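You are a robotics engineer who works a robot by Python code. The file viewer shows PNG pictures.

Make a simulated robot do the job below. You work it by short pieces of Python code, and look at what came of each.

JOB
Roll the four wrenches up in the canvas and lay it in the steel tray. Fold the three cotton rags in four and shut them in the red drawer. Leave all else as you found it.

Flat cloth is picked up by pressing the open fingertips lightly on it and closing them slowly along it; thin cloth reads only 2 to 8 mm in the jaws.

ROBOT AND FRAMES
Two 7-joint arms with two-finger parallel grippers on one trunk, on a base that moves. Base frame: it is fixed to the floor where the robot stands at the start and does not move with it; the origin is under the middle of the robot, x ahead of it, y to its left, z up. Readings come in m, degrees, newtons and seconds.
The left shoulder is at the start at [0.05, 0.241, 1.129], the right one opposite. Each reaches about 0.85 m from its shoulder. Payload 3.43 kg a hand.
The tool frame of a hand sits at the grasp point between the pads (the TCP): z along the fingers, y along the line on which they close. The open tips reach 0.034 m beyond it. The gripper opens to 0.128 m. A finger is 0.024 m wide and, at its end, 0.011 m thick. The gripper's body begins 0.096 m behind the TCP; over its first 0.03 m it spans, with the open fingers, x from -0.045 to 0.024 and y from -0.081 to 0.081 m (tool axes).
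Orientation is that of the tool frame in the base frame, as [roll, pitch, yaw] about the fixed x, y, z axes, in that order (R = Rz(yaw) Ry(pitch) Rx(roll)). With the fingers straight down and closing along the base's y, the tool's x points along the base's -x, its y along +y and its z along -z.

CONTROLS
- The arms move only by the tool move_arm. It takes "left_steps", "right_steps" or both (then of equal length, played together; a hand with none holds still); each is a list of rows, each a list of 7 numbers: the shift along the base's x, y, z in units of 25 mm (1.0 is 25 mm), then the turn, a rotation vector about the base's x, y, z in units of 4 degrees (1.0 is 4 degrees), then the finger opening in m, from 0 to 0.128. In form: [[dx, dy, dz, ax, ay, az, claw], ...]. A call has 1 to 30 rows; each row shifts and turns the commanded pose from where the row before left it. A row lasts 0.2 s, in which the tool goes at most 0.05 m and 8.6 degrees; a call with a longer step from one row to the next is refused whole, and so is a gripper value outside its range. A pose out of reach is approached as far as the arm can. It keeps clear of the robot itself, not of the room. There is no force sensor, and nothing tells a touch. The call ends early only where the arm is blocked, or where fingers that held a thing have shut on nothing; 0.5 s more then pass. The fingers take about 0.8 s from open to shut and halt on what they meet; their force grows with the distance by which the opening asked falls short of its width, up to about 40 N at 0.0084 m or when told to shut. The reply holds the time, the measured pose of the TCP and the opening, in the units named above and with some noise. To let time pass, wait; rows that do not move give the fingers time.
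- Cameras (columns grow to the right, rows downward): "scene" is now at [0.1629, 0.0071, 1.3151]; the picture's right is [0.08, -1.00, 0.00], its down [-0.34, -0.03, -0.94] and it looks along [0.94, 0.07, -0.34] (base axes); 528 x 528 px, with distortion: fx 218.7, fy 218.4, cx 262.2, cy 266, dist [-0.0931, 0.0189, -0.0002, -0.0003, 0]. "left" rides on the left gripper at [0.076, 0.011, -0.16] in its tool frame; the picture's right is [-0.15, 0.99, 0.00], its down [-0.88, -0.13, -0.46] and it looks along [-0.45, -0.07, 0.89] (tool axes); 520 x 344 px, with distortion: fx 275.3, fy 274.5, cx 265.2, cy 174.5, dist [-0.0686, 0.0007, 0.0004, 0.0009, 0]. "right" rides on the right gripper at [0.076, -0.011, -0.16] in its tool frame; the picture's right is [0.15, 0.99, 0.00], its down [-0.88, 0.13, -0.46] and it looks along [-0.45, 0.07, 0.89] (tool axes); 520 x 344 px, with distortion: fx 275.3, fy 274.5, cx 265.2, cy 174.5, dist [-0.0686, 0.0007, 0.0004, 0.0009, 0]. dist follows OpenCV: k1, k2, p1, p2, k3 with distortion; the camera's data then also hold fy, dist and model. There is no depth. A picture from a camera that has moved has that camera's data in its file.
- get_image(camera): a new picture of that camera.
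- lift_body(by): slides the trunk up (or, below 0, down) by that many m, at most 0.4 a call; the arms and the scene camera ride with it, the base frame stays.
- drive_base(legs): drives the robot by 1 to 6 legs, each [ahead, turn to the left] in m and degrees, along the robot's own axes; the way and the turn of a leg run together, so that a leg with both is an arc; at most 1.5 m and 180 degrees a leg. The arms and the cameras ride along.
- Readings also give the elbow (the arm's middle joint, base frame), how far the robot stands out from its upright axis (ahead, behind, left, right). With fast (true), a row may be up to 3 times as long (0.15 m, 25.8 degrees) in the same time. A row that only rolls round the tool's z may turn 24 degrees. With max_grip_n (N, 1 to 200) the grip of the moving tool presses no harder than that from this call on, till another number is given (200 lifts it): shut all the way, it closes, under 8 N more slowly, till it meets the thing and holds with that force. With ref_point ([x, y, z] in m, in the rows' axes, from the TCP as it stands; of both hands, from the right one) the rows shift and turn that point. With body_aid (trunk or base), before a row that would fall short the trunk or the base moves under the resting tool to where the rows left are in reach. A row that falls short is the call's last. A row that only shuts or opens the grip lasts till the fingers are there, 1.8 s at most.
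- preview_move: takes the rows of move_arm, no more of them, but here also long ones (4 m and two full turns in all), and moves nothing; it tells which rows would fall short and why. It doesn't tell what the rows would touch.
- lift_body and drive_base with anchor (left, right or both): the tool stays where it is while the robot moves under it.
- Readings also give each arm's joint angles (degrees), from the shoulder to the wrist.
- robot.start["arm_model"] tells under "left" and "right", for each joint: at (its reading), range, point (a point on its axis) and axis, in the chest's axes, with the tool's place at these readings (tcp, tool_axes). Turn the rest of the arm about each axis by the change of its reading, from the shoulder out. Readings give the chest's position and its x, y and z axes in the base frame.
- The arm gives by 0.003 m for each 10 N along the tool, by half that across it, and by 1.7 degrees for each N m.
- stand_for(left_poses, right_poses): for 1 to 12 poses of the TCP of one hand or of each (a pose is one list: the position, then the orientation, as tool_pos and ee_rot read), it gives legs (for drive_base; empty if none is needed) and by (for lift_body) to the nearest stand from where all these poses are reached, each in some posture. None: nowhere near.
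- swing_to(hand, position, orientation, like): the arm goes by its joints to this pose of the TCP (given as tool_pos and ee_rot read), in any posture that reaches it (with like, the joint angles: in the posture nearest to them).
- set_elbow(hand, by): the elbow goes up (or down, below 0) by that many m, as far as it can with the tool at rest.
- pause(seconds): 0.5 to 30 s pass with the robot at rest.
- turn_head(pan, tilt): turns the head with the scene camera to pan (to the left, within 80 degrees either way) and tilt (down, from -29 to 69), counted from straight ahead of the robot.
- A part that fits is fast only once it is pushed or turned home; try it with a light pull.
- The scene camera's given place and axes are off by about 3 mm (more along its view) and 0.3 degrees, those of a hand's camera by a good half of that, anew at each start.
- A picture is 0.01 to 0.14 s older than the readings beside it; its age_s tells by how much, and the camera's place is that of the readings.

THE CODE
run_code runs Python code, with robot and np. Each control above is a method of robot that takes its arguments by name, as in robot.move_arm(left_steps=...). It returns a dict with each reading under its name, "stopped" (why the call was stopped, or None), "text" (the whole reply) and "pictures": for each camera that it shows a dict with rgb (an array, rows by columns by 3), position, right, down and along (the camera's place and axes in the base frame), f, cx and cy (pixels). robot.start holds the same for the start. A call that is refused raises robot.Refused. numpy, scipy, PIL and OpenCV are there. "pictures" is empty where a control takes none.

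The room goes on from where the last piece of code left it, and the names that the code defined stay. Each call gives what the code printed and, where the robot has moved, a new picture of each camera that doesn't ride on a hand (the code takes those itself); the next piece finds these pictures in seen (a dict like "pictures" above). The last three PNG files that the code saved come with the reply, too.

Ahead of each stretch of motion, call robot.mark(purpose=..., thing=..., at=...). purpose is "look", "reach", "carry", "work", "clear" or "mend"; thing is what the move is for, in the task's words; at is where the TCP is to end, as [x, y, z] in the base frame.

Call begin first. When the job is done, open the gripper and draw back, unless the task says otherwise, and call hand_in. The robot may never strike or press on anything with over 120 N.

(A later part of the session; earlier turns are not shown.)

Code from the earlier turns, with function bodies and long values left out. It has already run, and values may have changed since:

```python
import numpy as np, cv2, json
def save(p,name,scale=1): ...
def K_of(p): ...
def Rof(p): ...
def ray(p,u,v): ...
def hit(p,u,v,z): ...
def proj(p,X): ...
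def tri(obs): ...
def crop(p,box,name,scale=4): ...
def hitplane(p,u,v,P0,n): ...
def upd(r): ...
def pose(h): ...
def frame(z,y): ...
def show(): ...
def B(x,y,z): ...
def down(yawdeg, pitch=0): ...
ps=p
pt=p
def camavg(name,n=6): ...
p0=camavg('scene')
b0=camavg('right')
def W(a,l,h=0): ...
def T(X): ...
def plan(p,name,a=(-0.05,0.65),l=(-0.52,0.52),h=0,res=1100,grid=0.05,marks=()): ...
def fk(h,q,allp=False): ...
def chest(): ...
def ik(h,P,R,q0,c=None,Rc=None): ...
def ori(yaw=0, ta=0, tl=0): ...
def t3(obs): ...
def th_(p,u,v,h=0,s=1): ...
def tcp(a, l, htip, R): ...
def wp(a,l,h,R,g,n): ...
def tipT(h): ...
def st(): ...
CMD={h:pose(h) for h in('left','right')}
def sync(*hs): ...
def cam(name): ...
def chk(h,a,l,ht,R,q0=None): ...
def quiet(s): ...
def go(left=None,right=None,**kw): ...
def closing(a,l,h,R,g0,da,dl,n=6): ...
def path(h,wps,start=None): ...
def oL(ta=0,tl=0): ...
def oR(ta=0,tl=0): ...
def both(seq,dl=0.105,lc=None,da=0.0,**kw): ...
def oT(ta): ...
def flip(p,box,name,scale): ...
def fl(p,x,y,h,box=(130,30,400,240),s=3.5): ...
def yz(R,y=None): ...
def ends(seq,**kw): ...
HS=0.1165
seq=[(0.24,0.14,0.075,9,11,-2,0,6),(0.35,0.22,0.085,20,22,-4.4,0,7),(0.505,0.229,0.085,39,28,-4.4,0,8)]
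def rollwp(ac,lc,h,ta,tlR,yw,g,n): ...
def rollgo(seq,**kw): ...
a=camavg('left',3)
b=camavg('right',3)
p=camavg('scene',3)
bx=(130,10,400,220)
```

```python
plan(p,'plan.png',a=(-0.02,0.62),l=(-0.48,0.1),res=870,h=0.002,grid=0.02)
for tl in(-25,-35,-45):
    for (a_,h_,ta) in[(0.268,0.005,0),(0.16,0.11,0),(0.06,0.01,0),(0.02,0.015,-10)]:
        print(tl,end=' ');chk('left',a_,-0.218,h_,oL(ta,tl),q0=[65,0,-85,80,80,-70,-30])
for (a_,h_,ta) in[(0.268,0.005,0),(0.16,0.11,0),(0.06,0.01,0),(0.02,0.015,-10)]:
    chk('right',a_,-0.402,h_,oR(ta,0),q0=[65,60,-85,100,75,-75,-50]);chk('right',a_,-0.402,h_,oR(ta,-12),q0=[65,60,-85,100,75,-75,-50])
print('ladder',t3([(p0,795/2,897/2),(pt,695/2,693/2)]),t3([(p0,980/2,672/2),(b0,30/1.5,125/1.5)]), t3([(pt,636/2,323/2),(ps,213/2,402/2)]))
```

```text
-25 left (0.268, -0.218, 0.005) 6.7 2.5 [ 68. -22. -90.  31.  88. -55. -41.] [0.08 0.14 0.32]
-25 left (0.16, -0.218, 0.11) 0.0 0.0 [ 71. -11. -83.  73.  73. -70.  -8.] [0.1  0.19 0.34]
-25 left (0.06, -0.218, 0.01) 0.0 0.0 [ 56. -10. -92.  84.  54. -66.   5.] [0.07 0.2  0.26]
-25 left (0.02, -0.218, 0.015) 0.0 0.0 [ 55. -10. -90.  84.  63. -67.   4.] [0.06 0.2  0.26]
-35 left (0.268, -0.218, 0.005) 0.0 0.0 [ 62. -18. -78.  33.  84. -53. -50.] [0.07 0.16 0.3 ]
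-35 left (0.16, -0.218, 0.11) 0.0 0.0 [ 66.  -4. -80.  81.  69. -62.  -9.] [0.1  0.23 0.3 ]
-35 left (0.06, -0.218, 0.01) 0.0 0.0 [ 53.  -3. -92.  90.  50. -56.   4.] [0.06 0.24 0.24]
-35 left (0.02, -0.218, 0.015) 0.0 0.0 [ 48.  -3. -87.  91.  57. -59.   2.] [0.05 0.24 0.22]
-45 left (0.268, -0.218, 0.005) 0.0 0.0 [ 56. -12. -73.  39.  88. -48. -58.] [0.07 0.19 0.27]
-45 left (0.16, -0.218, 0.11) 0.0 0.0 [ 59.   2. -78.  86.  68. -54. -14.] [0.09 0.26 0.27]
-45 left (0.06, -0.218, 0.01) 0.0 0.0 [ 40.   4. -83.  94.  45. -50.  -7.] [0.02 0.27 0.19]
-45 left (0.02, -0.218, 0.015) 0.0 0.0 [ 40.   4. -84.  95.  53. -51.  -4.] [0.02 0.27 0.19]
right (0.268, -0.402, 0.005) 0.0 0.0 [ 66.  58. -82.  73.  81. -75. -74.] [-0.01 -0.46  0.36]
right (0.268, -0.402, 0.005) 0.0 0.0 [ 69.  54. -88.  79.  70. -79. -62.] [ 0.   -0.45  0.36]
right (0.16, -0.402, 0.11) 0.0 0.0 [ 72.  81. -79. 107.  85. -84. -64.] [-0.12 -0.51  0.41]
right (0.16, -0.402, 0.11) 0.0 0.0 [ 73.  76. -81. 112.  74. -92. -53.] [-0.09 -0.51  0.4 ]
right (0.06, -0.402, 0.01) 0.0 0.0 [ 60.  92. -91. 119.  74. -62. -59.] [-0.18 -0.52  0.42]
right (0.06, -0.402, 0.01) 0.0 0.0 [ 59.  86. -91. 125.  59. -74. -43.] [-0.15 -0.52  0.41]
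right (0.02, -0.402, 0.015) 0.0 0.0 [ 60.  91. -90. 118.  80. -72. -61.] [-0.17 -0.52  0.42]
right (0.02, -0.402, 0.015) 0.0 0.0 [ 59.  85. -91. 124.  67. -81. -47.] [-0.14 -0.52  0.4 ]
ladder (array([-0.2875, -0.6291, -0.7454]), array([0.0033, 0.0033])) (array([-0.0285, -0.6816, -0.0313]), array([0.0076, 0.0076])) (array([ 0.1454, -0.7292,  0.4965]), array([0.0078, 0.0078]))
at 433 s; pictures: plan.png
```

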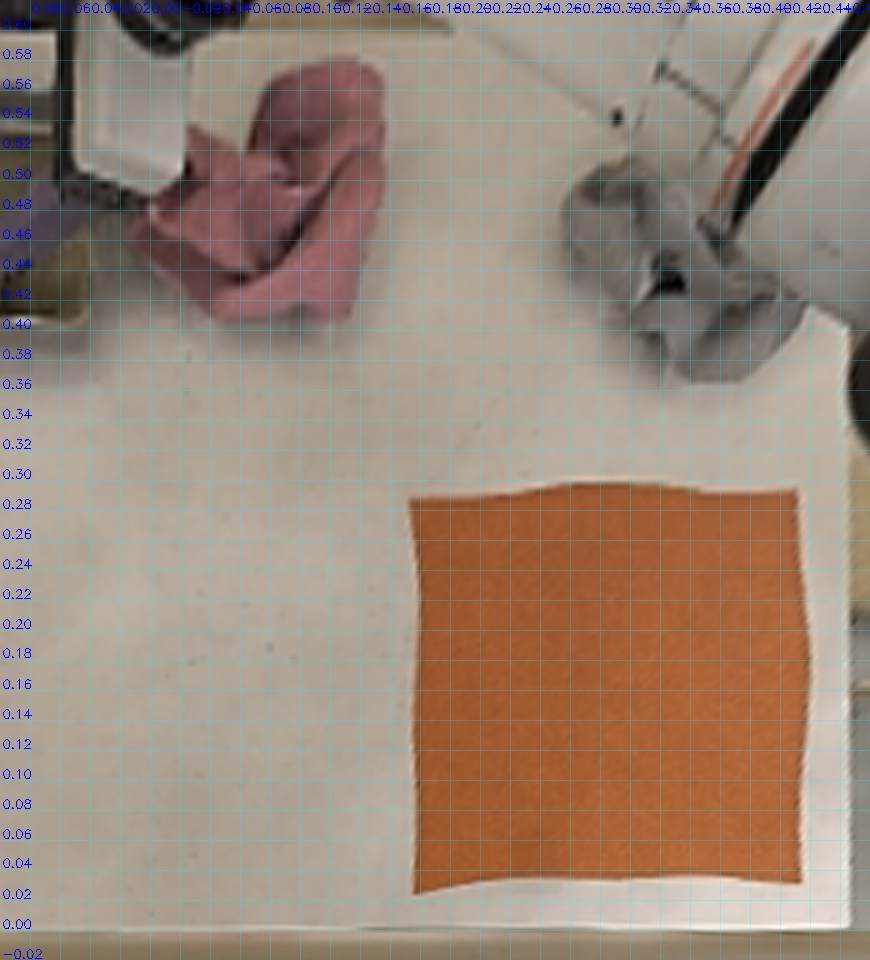

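```python
sync()
TL=-38; HL=0.0062
def OLf(ta=0): return oL(ta,TL)
robot.mark(purpose="reach",thing="orange rag",at=tcp(0.266,-0.407,0.0,oR()).tolist())
go(left=[wp(0.38,0.30,0.11,oL(15,-24),0.06,4),wp(0.27,-0.05,0.09,OLf(),0.032,10),wp(0.262,-0.218,0.04,OLf(),0.032,6)],
   right=[wp(0.36,0.0,0.13,oR(18,22),0.06,4),wp(0.27,-0.33,0.10,oR(0,3),0.032,10),wp(0.266,-0.407,0.04,oR(),0.032,6)]); st()
a=camavg('left',2);b=camavg('right',2);bG=b;aP=a
plan(a,'pl1.png',a=(0.12,0.36),l=(-0.34,-0.10),res=600,h=0.002,grid=0.02)
plan(b,'pl2.png',a=(0.12,0.36),l=(-0.48,-0.24),res=600,h=0.002,grid=0.02)
save(b,'r.png',1.5)
```

```text
left tip [ 0.2626 -0.2181  0.0415] gap 0.0318 q [63.3, -12.0, -78.4, 45.8, 84.6, -53.1, -42.7] elb [0.09 0.19 0.3 ]
right tip [ 0.2656 -0.407   0.04  ] gap 0.0319 q [76.0, 60.4, -91.2, 76.3, 86.6, -75.5, -73.5] elb [-0.02 -0.47  0.39]
t 437.9 None [-0.4, 0.001] [-0.2278  0.0308 -0.8   ]
at 438 s; pictures: scene, pl1.png, pl2.png, r.png
```

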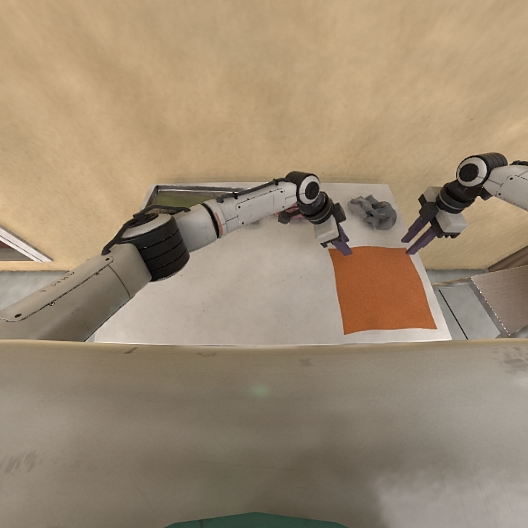

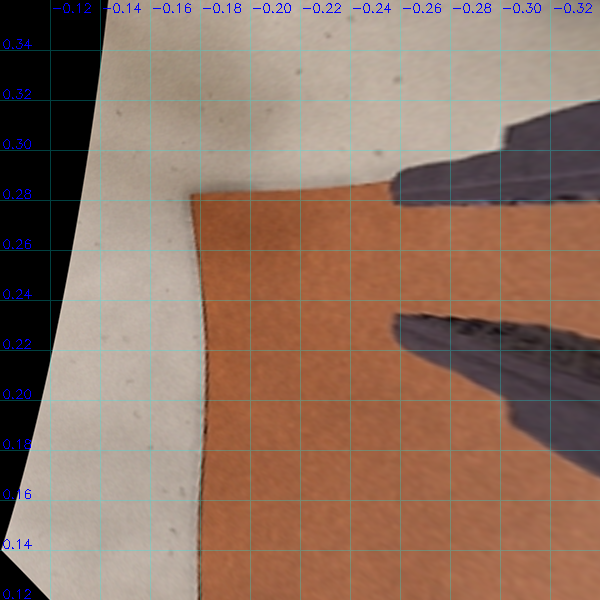

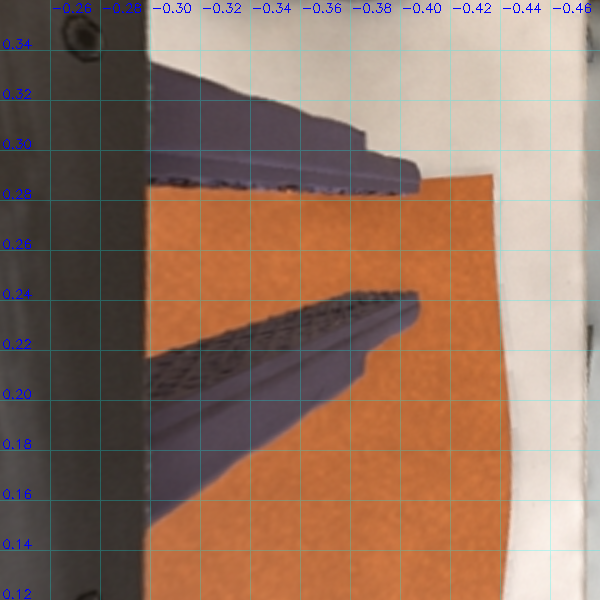

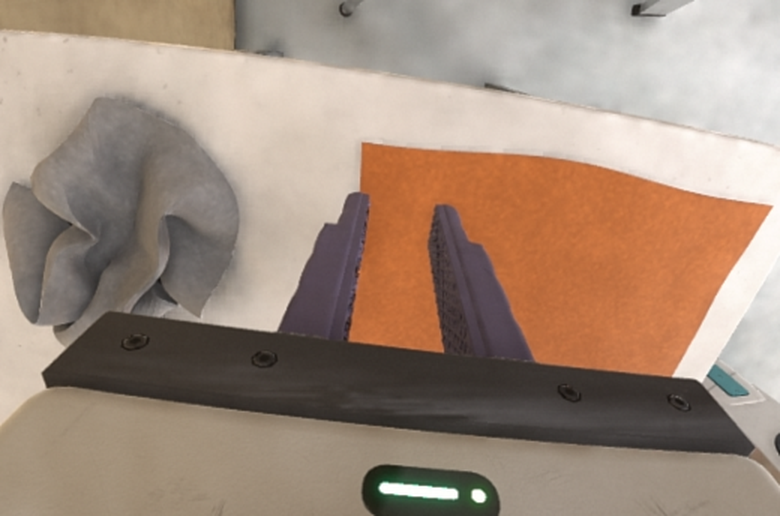

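```python
print(th_(b,772,206,0.002,1.5),th_(b,740,260,0.002,1.5))
go(left=[wp(0.2615,-0.216,HL+0.010,OLf(),0.032,2),wp(0.2615,-0.216,HL-0.001,OLf(),0.032,2)],right=[wp(0.266,-0.407,0.010,oR(),0.032,2),wp(0.266,-0.407,-0.0005,oR(),0.032,2)]); st()
go(left=[wp(0.249,-0.216,HL-0.001,OLf(),0,6),(None,None,0,2)],right=[wp(0.2535,-0.407,-0.0005,oR(),0,6),(None,None,0,2)]); st()
a=cam('left');b=cam('right');save(a,'l.png',1.5);save(b,'r.png',1.5)
```

```text
[ 0.0326 -0.4385  0.002 ] [ 0.0348 -0.3995  0.002 ]
left tip [ 0.2614 -0.2162  0.0089] gap 0.0318 q [60.8, -13.8, -80.0, 39.9, 87.2, -50.0, -48.4] elb [0.08 0.18 0.29]
right tip [ 0.266  -0.4067  0.0018] gap 0.0319 q [71.6, 58.0, -91.6, 72.4, 85.9, -70.7, -74.6] elb [-0.01 -0.46  0.37]
t 439.0 None [-0.4, 0.001] [-0.2278  0.0308 -0.8   ]
left tip [ 0.2494 -0.2178  0.009 ] gap 0.0061 q [60.2, -11.6, -81.5, 45.9, 84.8, -48.8, -43.9] elb [0.08 0.19 0.28]
right tip [ 0.2539 -0.4058  0.0019] gap 0.0 q [71.0, 60.9, -91.5, 77.1, 84.9, -69.7, -72.6] elb [-0.02 -0.47  0.37]
t 440.6 None [-0.4, 0.001] [-0.2278  0.0308 -0.8   ]
at 441 s; pictures: scene, l.png, r.png
```

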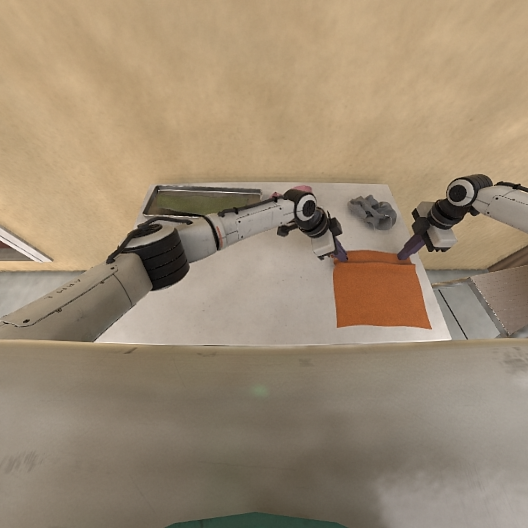

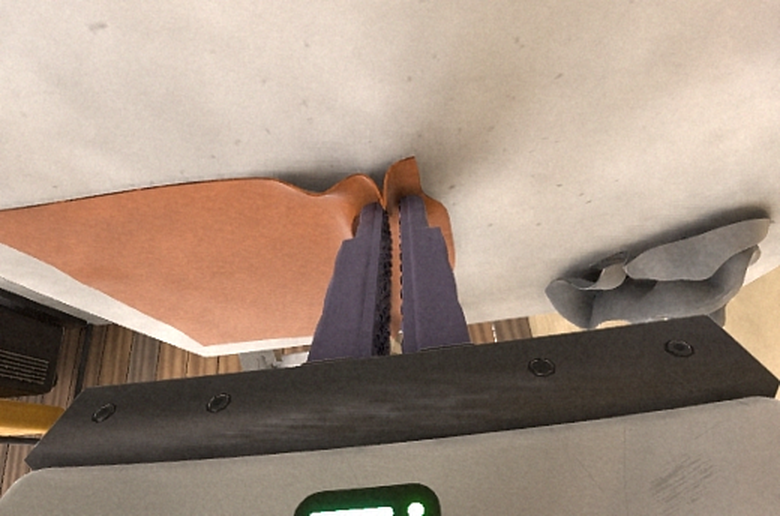

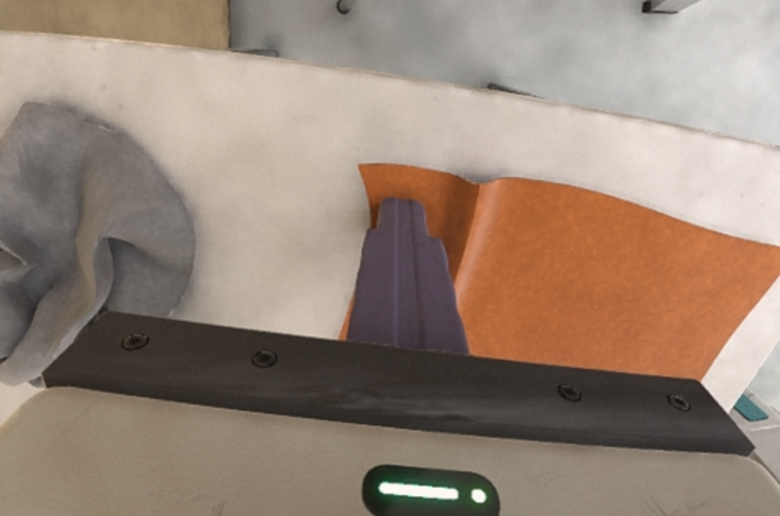

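```python
robot.mark(purpose="mend",thing="orange rag",at=tcp(0.25,-0.407,0.0,oR()).tolist())
go(right=[wp(0.252,-0.407,0.015,oR(),0.0,1),wp(0.248,-0.407,0.028,oR(),0.046,3)]); st()
b=cam('right');save(b,'r.png',1.5)
plan(b,'pl2.png',a=(0.0,0.32),l=(-0.48,-0.24),res=600,h=0.002,grid=0.02)
p=cam('scene');plan(p,'plan.png',a=(-0.02,0.34),l=(-0.48,-0.1),res=760,h=0.002,grid=0.02)
```

```text
left tip [ 0.2494 -0.2175  0.009 ] gap 0.0061 q [60.2, -11.5, -81.5, 45.9, 84.8, -48.9, -43.9] elb [0.08 0.19 0.28]
right tip [ 0.2482 -0.4069  0.0281] gap 0.0462 q [73.2, 63.2, -90.3, 80.6, 85.0, -73.4, -71.7] elb [-0.03 -0.48  0.38]
t 442.5 None [-0.4, 0.001] [-0.2278  0.0308 -0.8   ]
at 443 s; pictures: scene, r.png, pl2.png, plan.png
```

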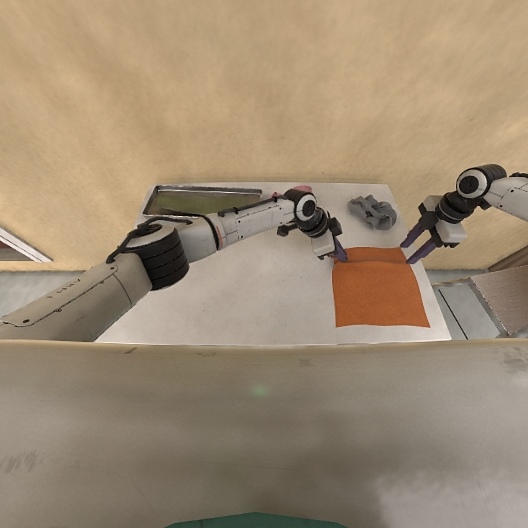

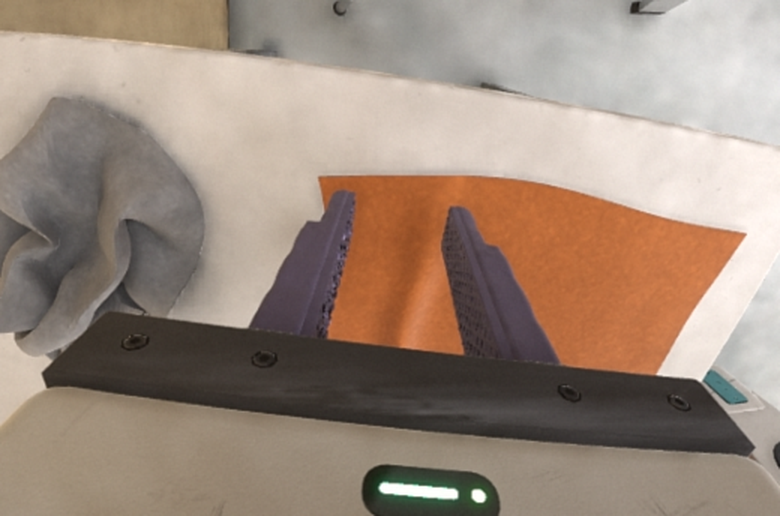

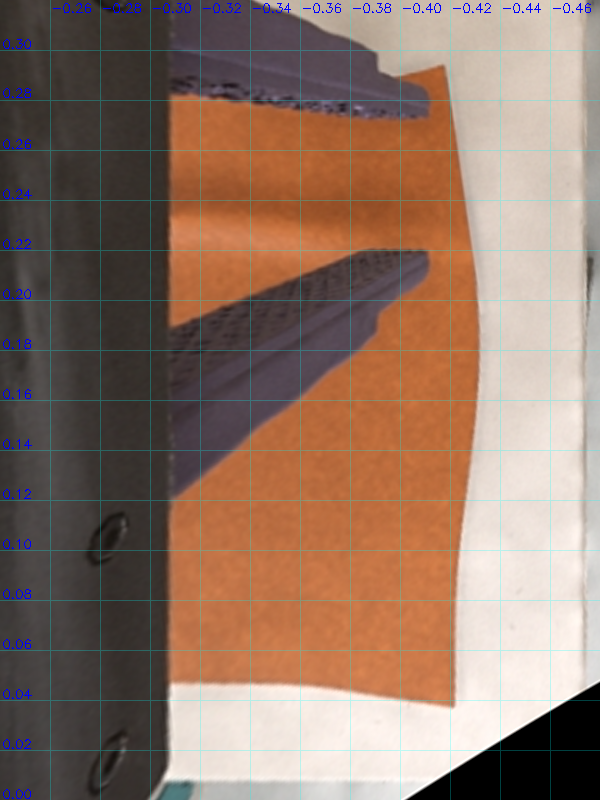

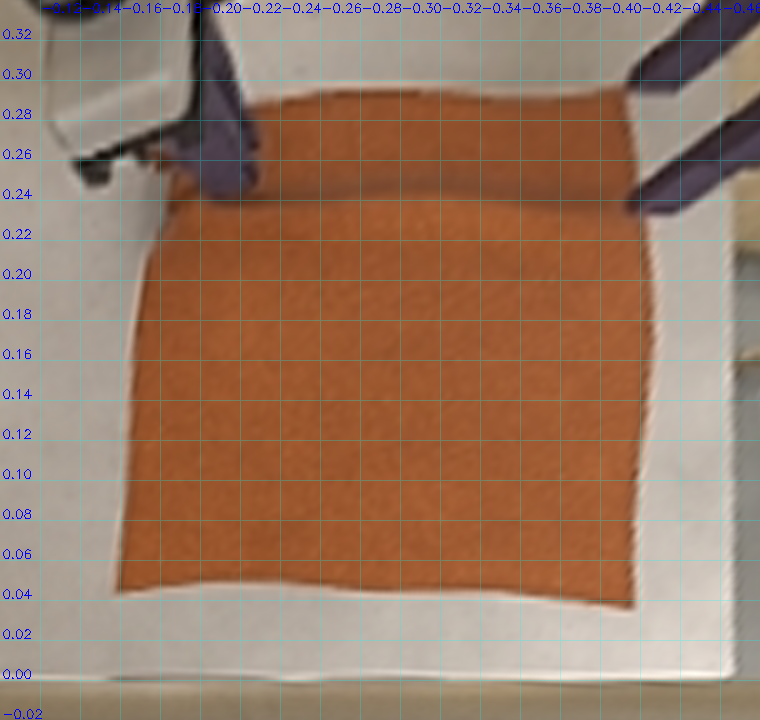

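```python
cam('right'); st()
go(right=[wp(0.258,-0.389,0.012,oR(),0.046,2),wp(0.258,-0.389,-0.0005,oR(),0.046,2)]); st()
go(right=[wp(0.256,-0.389,-0.0005,oR(),0,8),(None,None,0,2)]); st()
a=cam('left');b=cam('right');save(a,'l.png',1.5);save(b,'r.png',1.5)
p=cam('scene');plan(p,'plan.png',a=(-0.02,0.34),l=(-0.48,-0.1),res=760,h=0.002,grid=0.02)
```

```text
left tip [ 0.2494 -0.2175  0.009 ] gap 0.0061 q [60.2, -11.5, -81.5, 45.9, 84.8, -48.9, -43.9] elb [0.08 0.19 0.28]
right tip [ 0.2482 -0.4069  0.0281] gap 0.0462 q [73.2, 63.2, -90.3, 80.6, 85.0, -73.4, -71.7] elb [-0.03 -0.48  0.38]
t 442.5 None [-0.4, 0.001] [-0.2278  0.0308 -0.8   ]
left tip [ 0.2492 -0.2172  0.009 ] gap 0.0061 q [60.2, -11.5, -81.5, 45.9, 84.8, -48.9, -43.9] elb [0.08 0.19 0.28]
right tip [ 0.2587 -0.3888  0.0018] gap 0.0462 q [70.6, 58.9, -90.6, 77.3, 83.9, -70.8, -70.3] elb [-0.02 -0.47  0.37]
t 443.6 None [-0.4, 0.001] [-0.2278  0.0307 -0.8   ]
left tip [ 0.2492 -0.2172  0.009 ] gap 0.0061 q [60.3, -11.5, -81.5, 46.0, 84.7, -48.9, -43.8] elb [0.08 0.19 0.28]
right tip [ 0.2585 -0.3885  0.0017] gap 0.0025 q [72.8, 58.8, -93.7, 77.4, 85.2, -69.8, -70.4] elb [-0.01 -0.47  0.38]
t 452.3 None [-0.4, 0.001] [-0.2278  0.0308 -0.8   ]
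at 452 s; pictures: scene, l.png, r.png, plan.png
```

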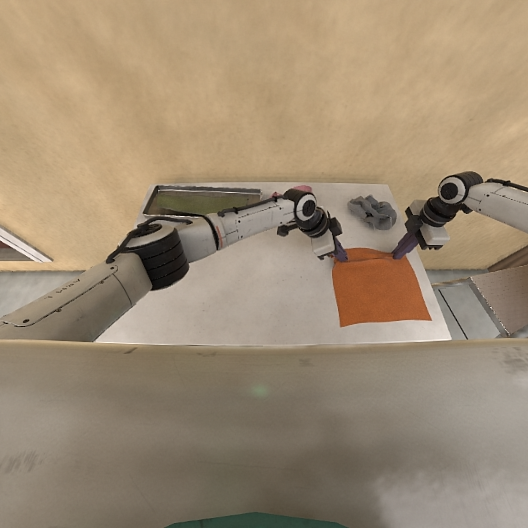

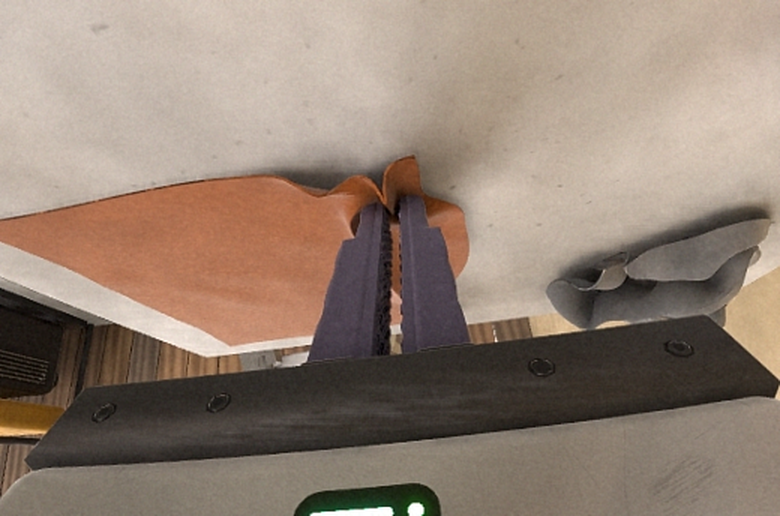

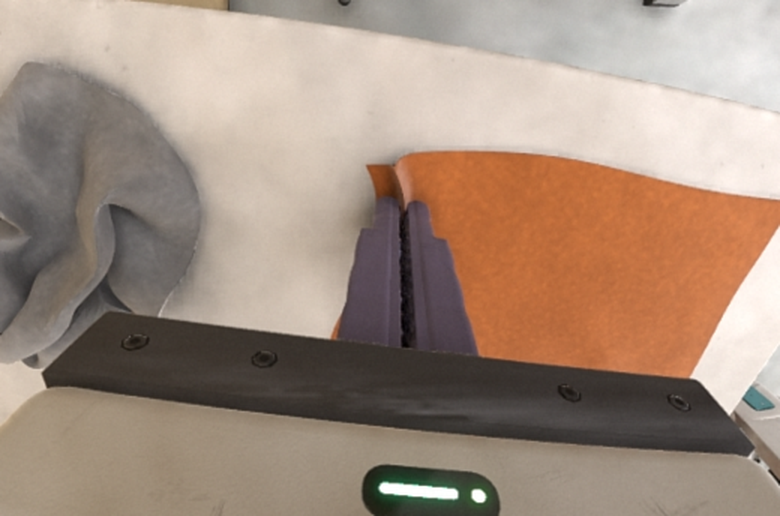

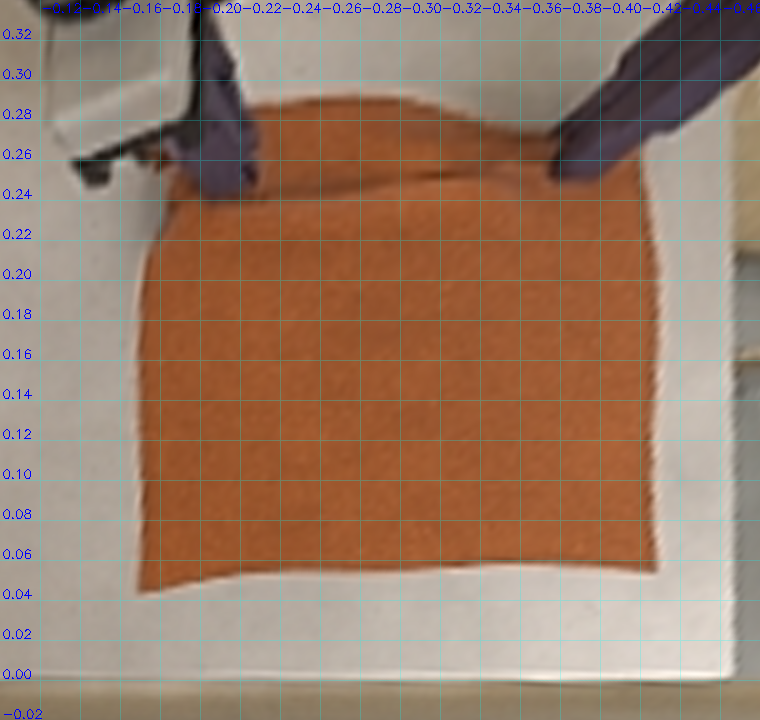

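```python
arc=[(0.243,0.026,0,2),(0.215,0.058,2,2),(0.175,0.068,5,2),(0.135,0.052,8,2),(0.108,0.024,10,2),(0.102,0.009,10,2)]
lw=[wp(a_,-0.216,h_+HL,OLf(t_),0,n) for a_,h_,t_,n in arc]
rw=[wp(a_+0.007,-0.389-0.010*(i+1)/6,h_,oR(t_),0,n) for i,(a_,h_,t_,n) in enumerate(arc)]
go(left=lw,right=rw,preview=True)
robot.mark(purpose="work",thing="orange rag",at=rw[-1][0].tolist())
go(left=lw,right=rw); st()
a=cam('left');b=cam('right');save(a,'l.png',1.5);save(b,'r.png',1.5)
p=cam('scene');plan(p,'plan.png',a=(-0.02,0.30),l=(-0.48,-0.1),res=760,h=0.004,grid=0.02)
```

```text
every row is in reach

left tip [ 0.1013 -0.2159  0.0164] gap 0.0019 q [57.5, -0.6, -96.8, 91.7, 42.2, -49.0, 8.3] elb [0.08 0.25 0.26]
right tip [ 0.1099 -0.3988  0.0089] gap 0.0025 q [65.7, 90.9, -97.7, 118.6, 67.3, -53.7, -54.8] elb [-0.17 -0.52  0.42]
t 455.1 None [-0.4, 0.001] [-0.2278  0.0308 -0.8   ]
at 455 s; pictures: scene, l.png, r.png, plan.png
```

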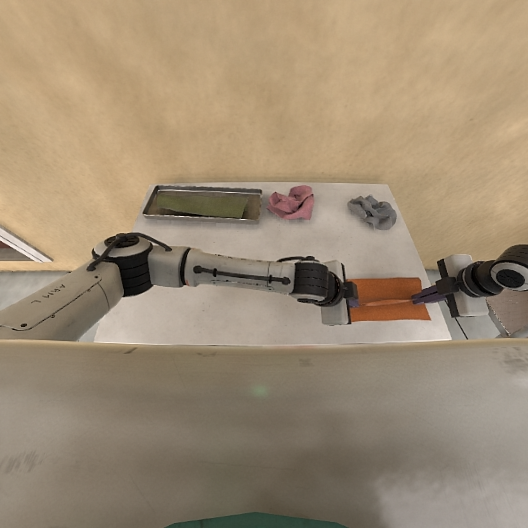

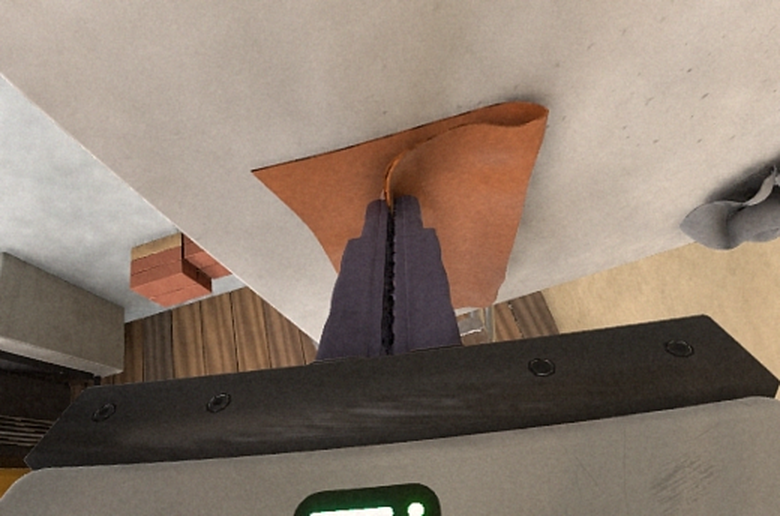

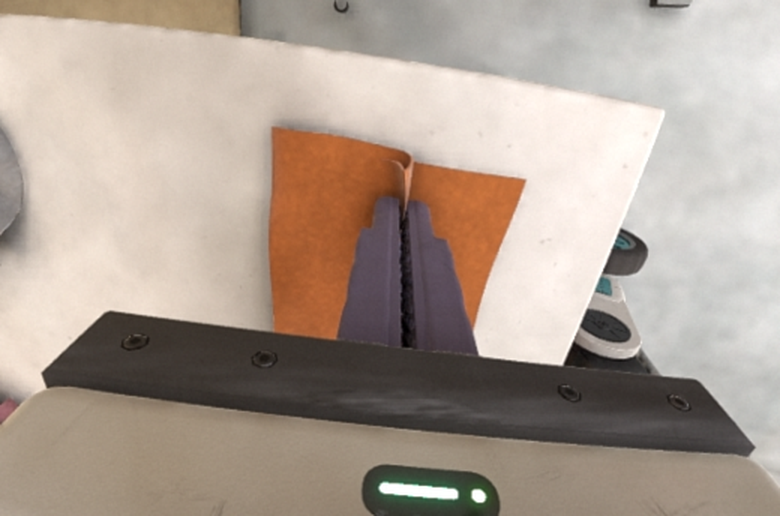

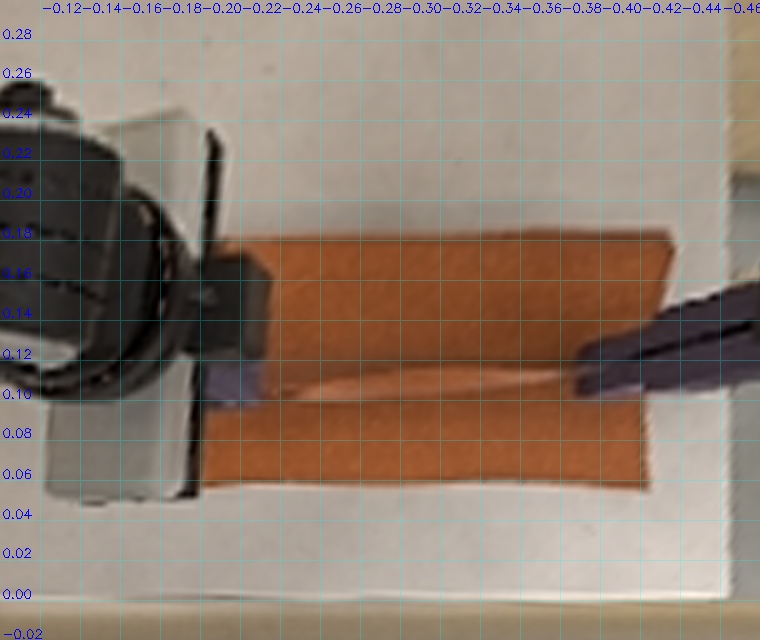

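```python
seqw=[(0.102,0.009,6,0.02,2),(0.100,0.008,3,0.02,1),(0.040,0.0075,0,0.02,6),(0.035,0.04,0,0.02,2)]
go(left=[wp(a_,-0.214,h_+HL+0.0005,OLf(t_),g_,n) for a_,h_,t_,g_,n in seqw],right=[wp(a_+0.007,-0.399,h_,oR(t_),g_,n) for a_,h_,t_,g_,n in seqw])
robot.mark(purpose="clear",thing="orange rag",at=tcp(0.14,0.05,0.10,oL(0,-20)).tolist())
go(left=[wp(0.14,0.05,0.10,oL(0,-20),0.04,8)],right=[wp(0.10,-0.41,0.08,ori(50),0.046,6)]); st()
b=camavg('right',2);save(b,'r.png',1.5)
p=camavg('scene',3);plan(p,'plan.png',a=(-0.02,0.30),l=(-0.48,-0.1),res=760,h=0.004,grid=0.02)
```

```text
left tip [0.1394 0.0499 0.1009] gap 0.0399 q [74.9, 35.8, -87.6, 116.7, 79.8, -69.7, -10.0] elb [0.07 0.44 0.36]
right tip [ 0.1012 -0.4099  0.0791] gap 0.0454 q [70.0, 91.0, -85.6, 116.4, 83.3, -75.7, -23.9] elb [-0.17 -0.52  0.42]
t 459.9 None [-0.4, 0.001] [-0.2278  0.0308 -0.8   ]
at 460 s; pictures: scene, r.png, plan.png
```

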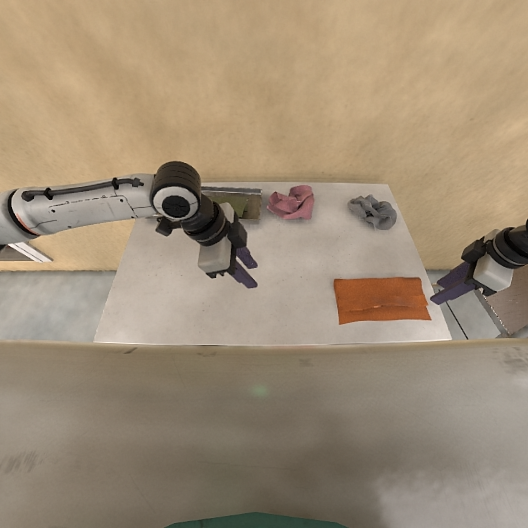

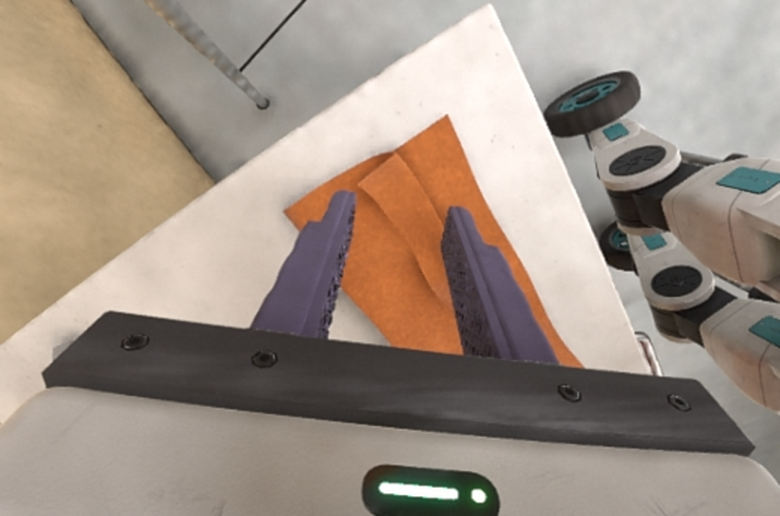

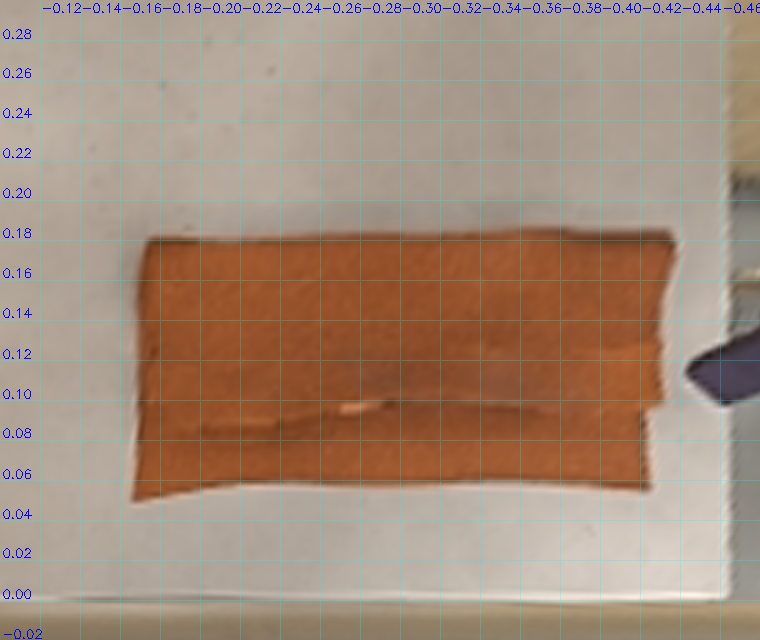

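```python
robot.mark(purpose="mend",thing="orange rag",at=tcp(0.13,-0.39,0.005,oR()).tolist())
go(left=[wp(0.125,-0.235,0.06,oL(0,-28),0.06,8)],right=[wp(0.13,-0.39,0.06,oR(),0.06,6)]); st()
a=camavg('left',4);b=camavg('right',4)
crop(a,(110,20,420,240),'l.png',3.2);crop(b,(110,40,420,260),'r.png',3.2)
plan(a,'pl1.png',a=(0.02,0.22),l=(-0.40,-0.14),res=780,h=0.004,grid=0.02)
```

```text
left tip [ 0.1246 -0.2351  0.0615] gap 0.0598 q [68.0, -11.7, -90.6, 75.5, 69.6, -60.8, -2.6] elb [0.1  0.19 0.32]
right tip [ 0.1317 -0.3904  0.0599] gap 0.0604 q [68.0, 83.3, -85.2, 111.8, 81.2, -75.0, -60.3] elb [-0.13 -0.52  0.41]
t 462.0 None [-0.4, 0.001] [-0.2278  0.0308 -0.8   ]
at 462 s; pictures: scene, l.png, r.png, pl1.png
```

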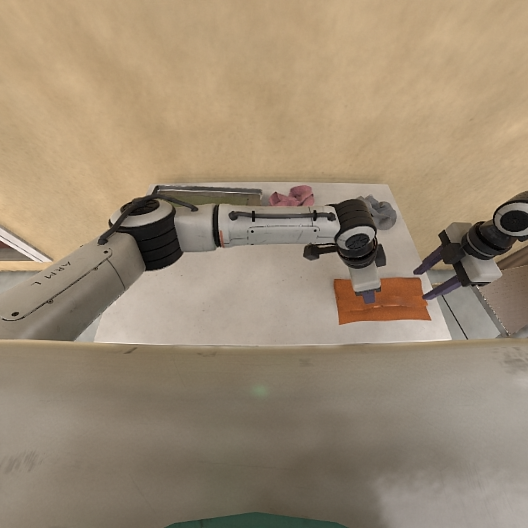

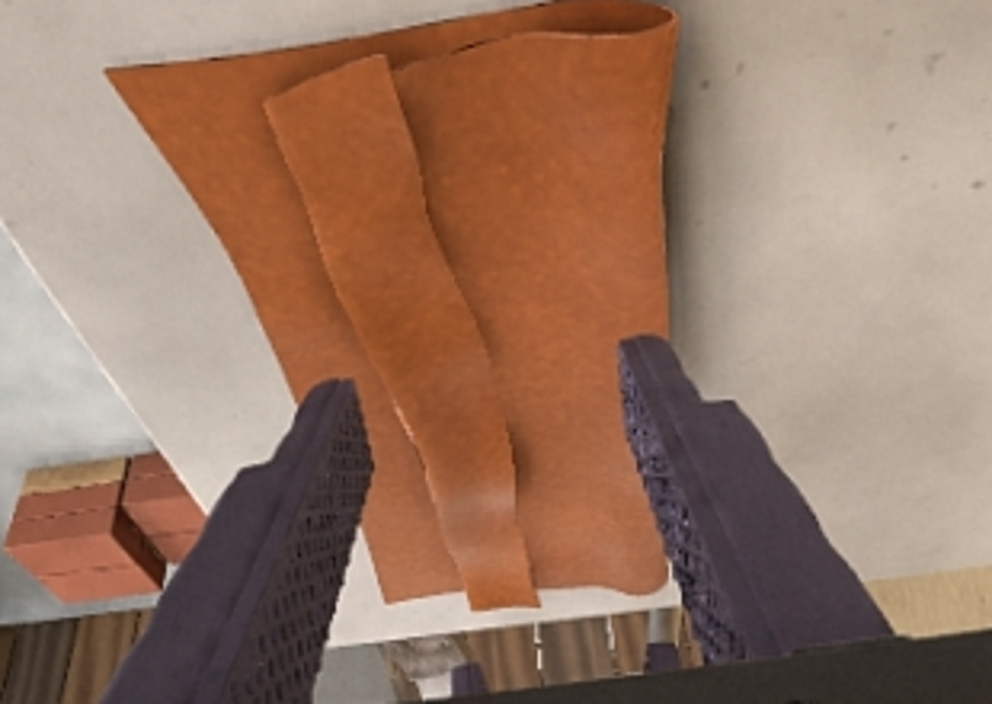

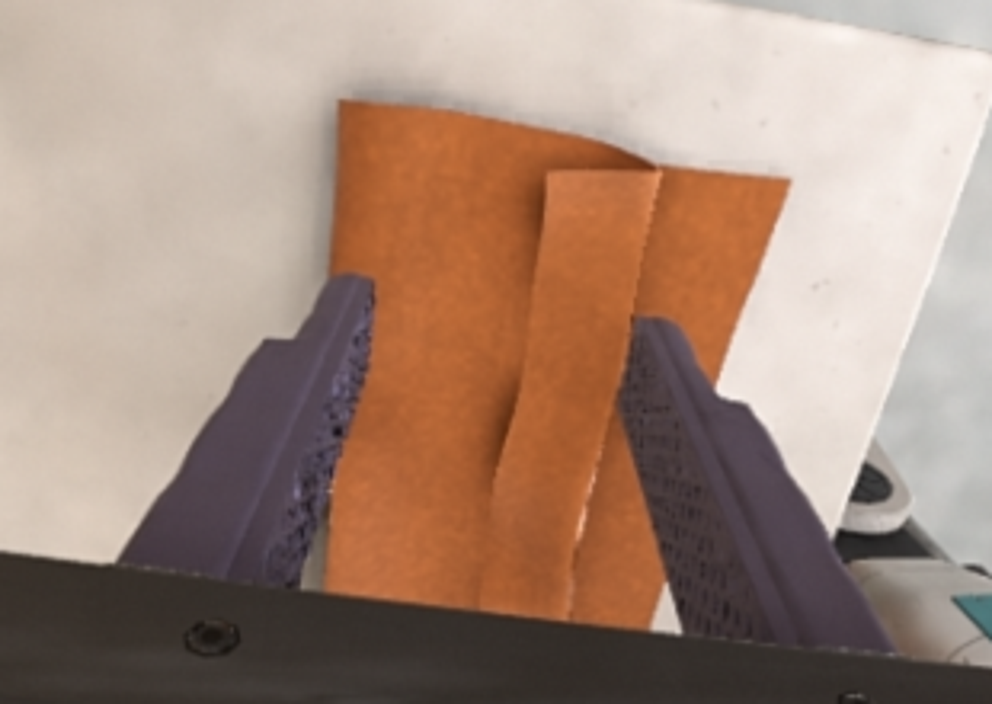

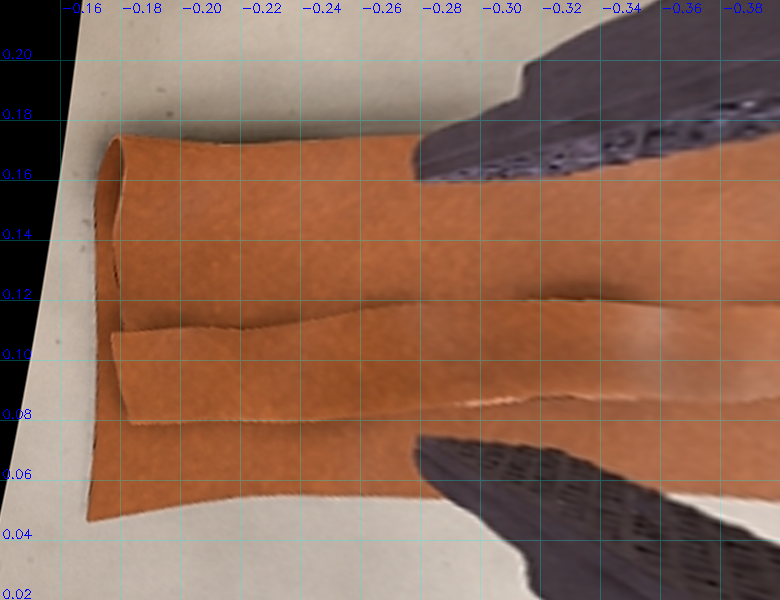

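```python
print('hem R',th_(b,110+545/3.2,40+175/3.2,0.006),th_(b,110+527/3.2,40+330/3.2,0.006),th_(b,110+505/3.2,40+440/3.2,0.006),th_(b,110+635/3.2,40+300/3.2,0.004))
chk('left',0.152,-0.305,0.012,oL(0,-45))
go(left=[wp(0.152,-0.30,0.04,oL(0,-45),0.0,5),wp(0.152,-0.305,0.0072+0.0038-0.002,oL(0,-45),0.0,3)],
   right=[wp(0.124,-0.385,0.025,oR(),0.0,5),wp(0.124,-0.385,0.0046,oR(),0.0,3)]); st()
go(right=[wp(0.078,-0.385,0.0046,oR(),0.0,6),wp(0.062,-0.385,0.014,oR(),0.0,2),wp(0.07,-0.39,0.05,oR(),0.0,2)]); st()
a=camavg('left',2);b=camavg('right',2)
crop(a,(110,20,420,240),'l.png',3.2);crop(b,(90,40,400,260),'r.png',3.2)
```

```text
hem R [ 0.1231 -0.4217  0.006 ] [ 0.1208 -0.3758  0.006 ] [ 0.1218 -0.338   0.006 ] [ 0.0904 -0.3891  0.004 ]
left (0.152, -0.305, 0.012) 0.0 0.0 [ 55. -16. -88.  56.  73. -38. -25.] [0.06 0.17 0.26]
NOTE ["left hand out of reach, approached as far as the arm can: row 6 (row 6: the arm would meet the robot's body; short by 0.005 m and 0.0 degrees)"]
left tip [ 0.1519 -0.3019  0.0362] gap 0.0 q [56.9, -14.5, -87.3, 60.8, 71.7, -40.6, -21.2] elb [0.07 0.17 0.27]
right tip [ 0.1253 -0.3852  0.018 ] gap 0.0 q [63.4, 81.2, -87.7, 110.4, 77.3, -69.0, -58.3] elb [-0.12 -0.51  0.4 ]
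t 463.7 None [-0.4, 0.001] [-0.2278  0.0308 -0.8   ]
left tip [ 0.1521 -0.3015  0.0362] gap 0.0 q [57.0, -14.5, -87.3, 60.8, 71.6, -40.7, -21.1] elb [0.07 0.18 0.27]
right tip [ 0.0703 -0.39    0.064 ] gap 0.0 q [63.2, 93.8, -84.1, 123.5, 79.7, -71.6, -58.4] elb [-0.18 -0.52  0.43]
t 466.1 None [-0.4, 0.001] [-0.2278  0.0308 -0.8   ]
at 466 s; pictures: scene, l.png, r.png
```

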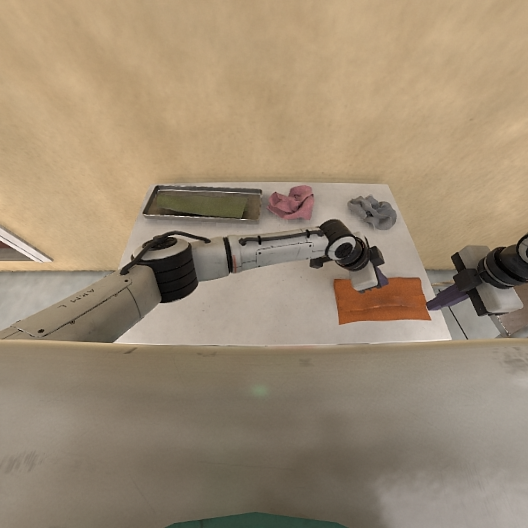

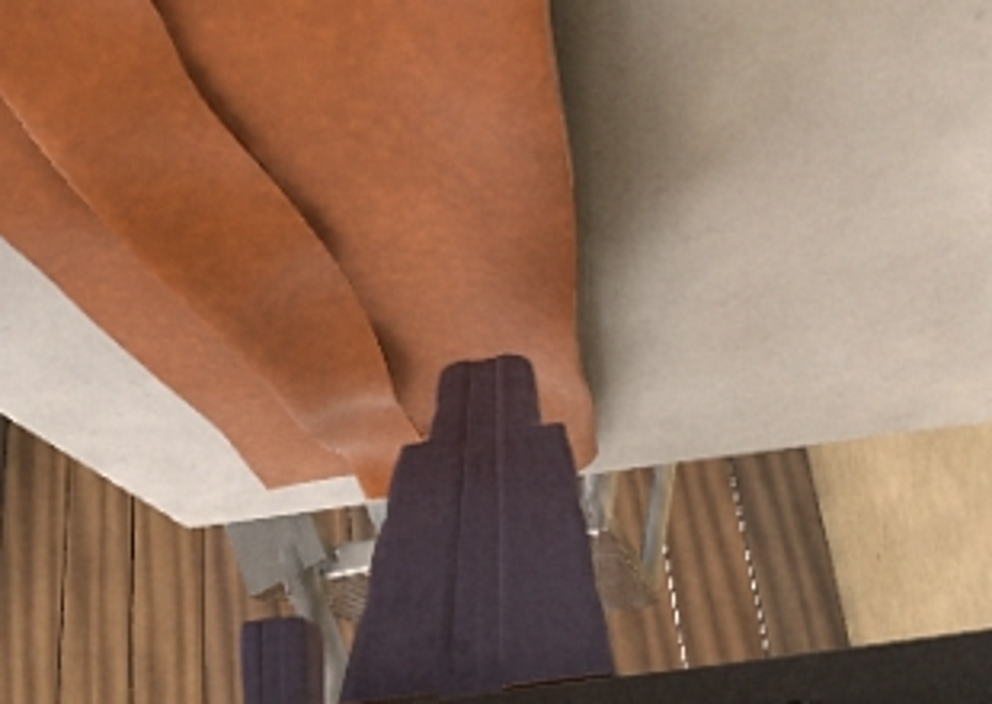

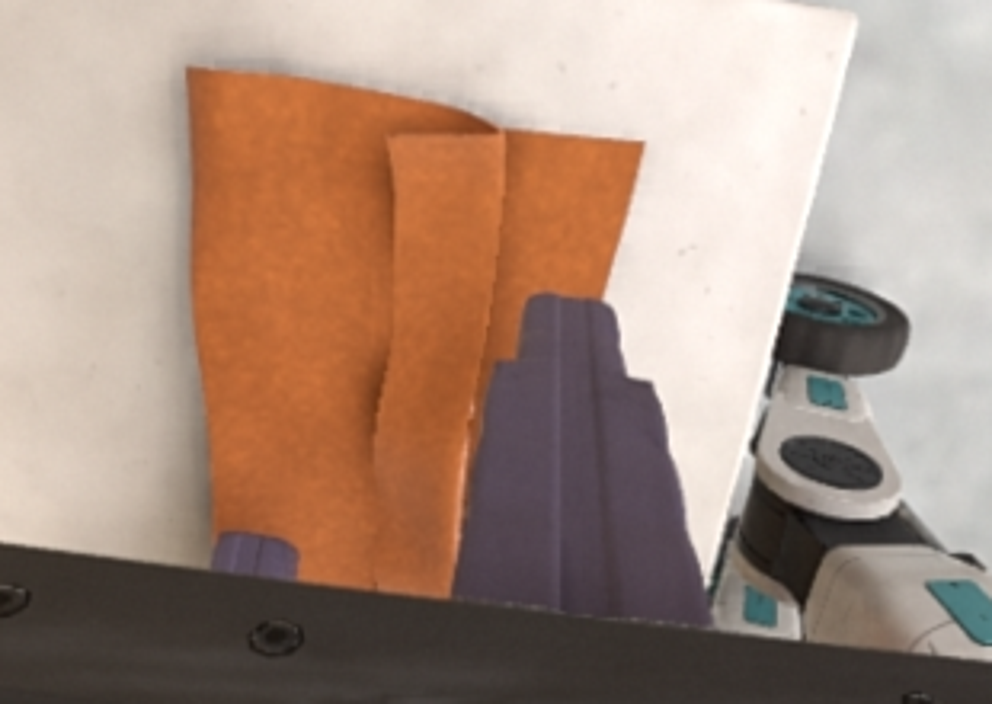

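```python
class Short(Exception): pass
_go2=go
def go(left=None,right=None,**kw):
    r=_go2(left=left,right=right,**kw)
    if not kw.get('preview') and (r['stopped'] or 'out of reach' in r['text']):
        cam('left'); sync(); st(); raise Short(r['stopped'] or 'out of reach')
    return r
def ok(left=None,right=None):
    a_={h+'_steps':path(h,w,CMD[h]) for h,w in(('left',left),('right',right)) if w}
    if len(a_)==2:
        n=max(len(v) for v in a_.values())
        for v in a_.values():
            while len(v)<n: v.append([0,0,0,0,0,0,v[-1][6]])
    t=robot.preview_move(**a_)['text']
    if 'every row is in reach' not in t: print('PREVIEW:',t); return False
    return True
def run(left=None,right=None,**kw):
    if not ok(left,right): raise Short('preview')
    return go(left=left,right=right,**kw)
cam('left');sync()
RP=oL(0,-42)
run(left=[wp(0.152,-0.275,0.03,RP,0.0,3),wp(0.152,-0.275,0.0095,RP,0.0,3)],right=[wp(0.124,-0.375,0.025,oR(),0.0,3),wp(0.124,-0.375,0.0046,oR(),0.0,3)]); st()
```

```text
left tip [ 0.1517 -0.2751  0.0102] gap 0.0 q [55.9, -11.6, -88.7, 63.0, 69.7, -41.9, -20.0] elb [0.07 0.19 0.26]
right tip [ 0.1248 -0.3754  0.0039] gap 0.0 q [59.2, 79.3, -85.4, 110.0, 75.4, -68.1, -57.0] elb [-0.12 -0.51  0.39]
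t 467.7 None [-0.4, 0.001] [-0.2278  0.0308 -0.8   ]
at 468 s; pictures: scene
```

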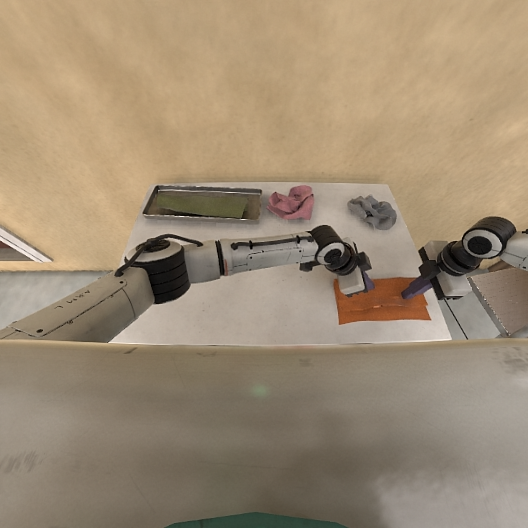

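```python
run(left=[wp(0.152,-0.275,0.0085,RP,0.0,1)],right=[wp(0.124,-0.375,0.0033,oR(),0.0,1),wp(0.078,-0.375,0.0033,oR(),0.0,6)]); st()
a=cam('left');crop(a,(110,20,420,240),'l.png',3.2)
run(right=[wp(0.064,-0.375,0.014,oR(),0.0,2),wp(0.07,-0.38,0.05,oR(),0.0,2)])
b=camavg('right',2);crop(b,(90,40,400,260),'r.png',3.2)
p=camavg('scene',3);plan(p,'plan.png',a=(-0.02,0.30),l=(-0.48,-0.1),res=760,h=0.004,grid=0.02)
```

```text
left tip [ 0.1512 -0.2751  0.0101] gap 0.0 q [55.8, -11.6, -88.7, 63.0, 69.8, -41.8, -20.2] elb [0.07 0.19 0.26]
right tip [ 0.0785 -0.3745  0.0032] gap 0.0 q [56.0, 86.3, -86.7, 118.6, 72.4, -64.4, -54.0] elb [-0.15 -0.52  0.41]
t 469.5 None [-0.4, 0.001] [-0.2278  0.0308 -0.8   ]
at 471 s; pictures: scene, l.png, r.png, plan.png
```

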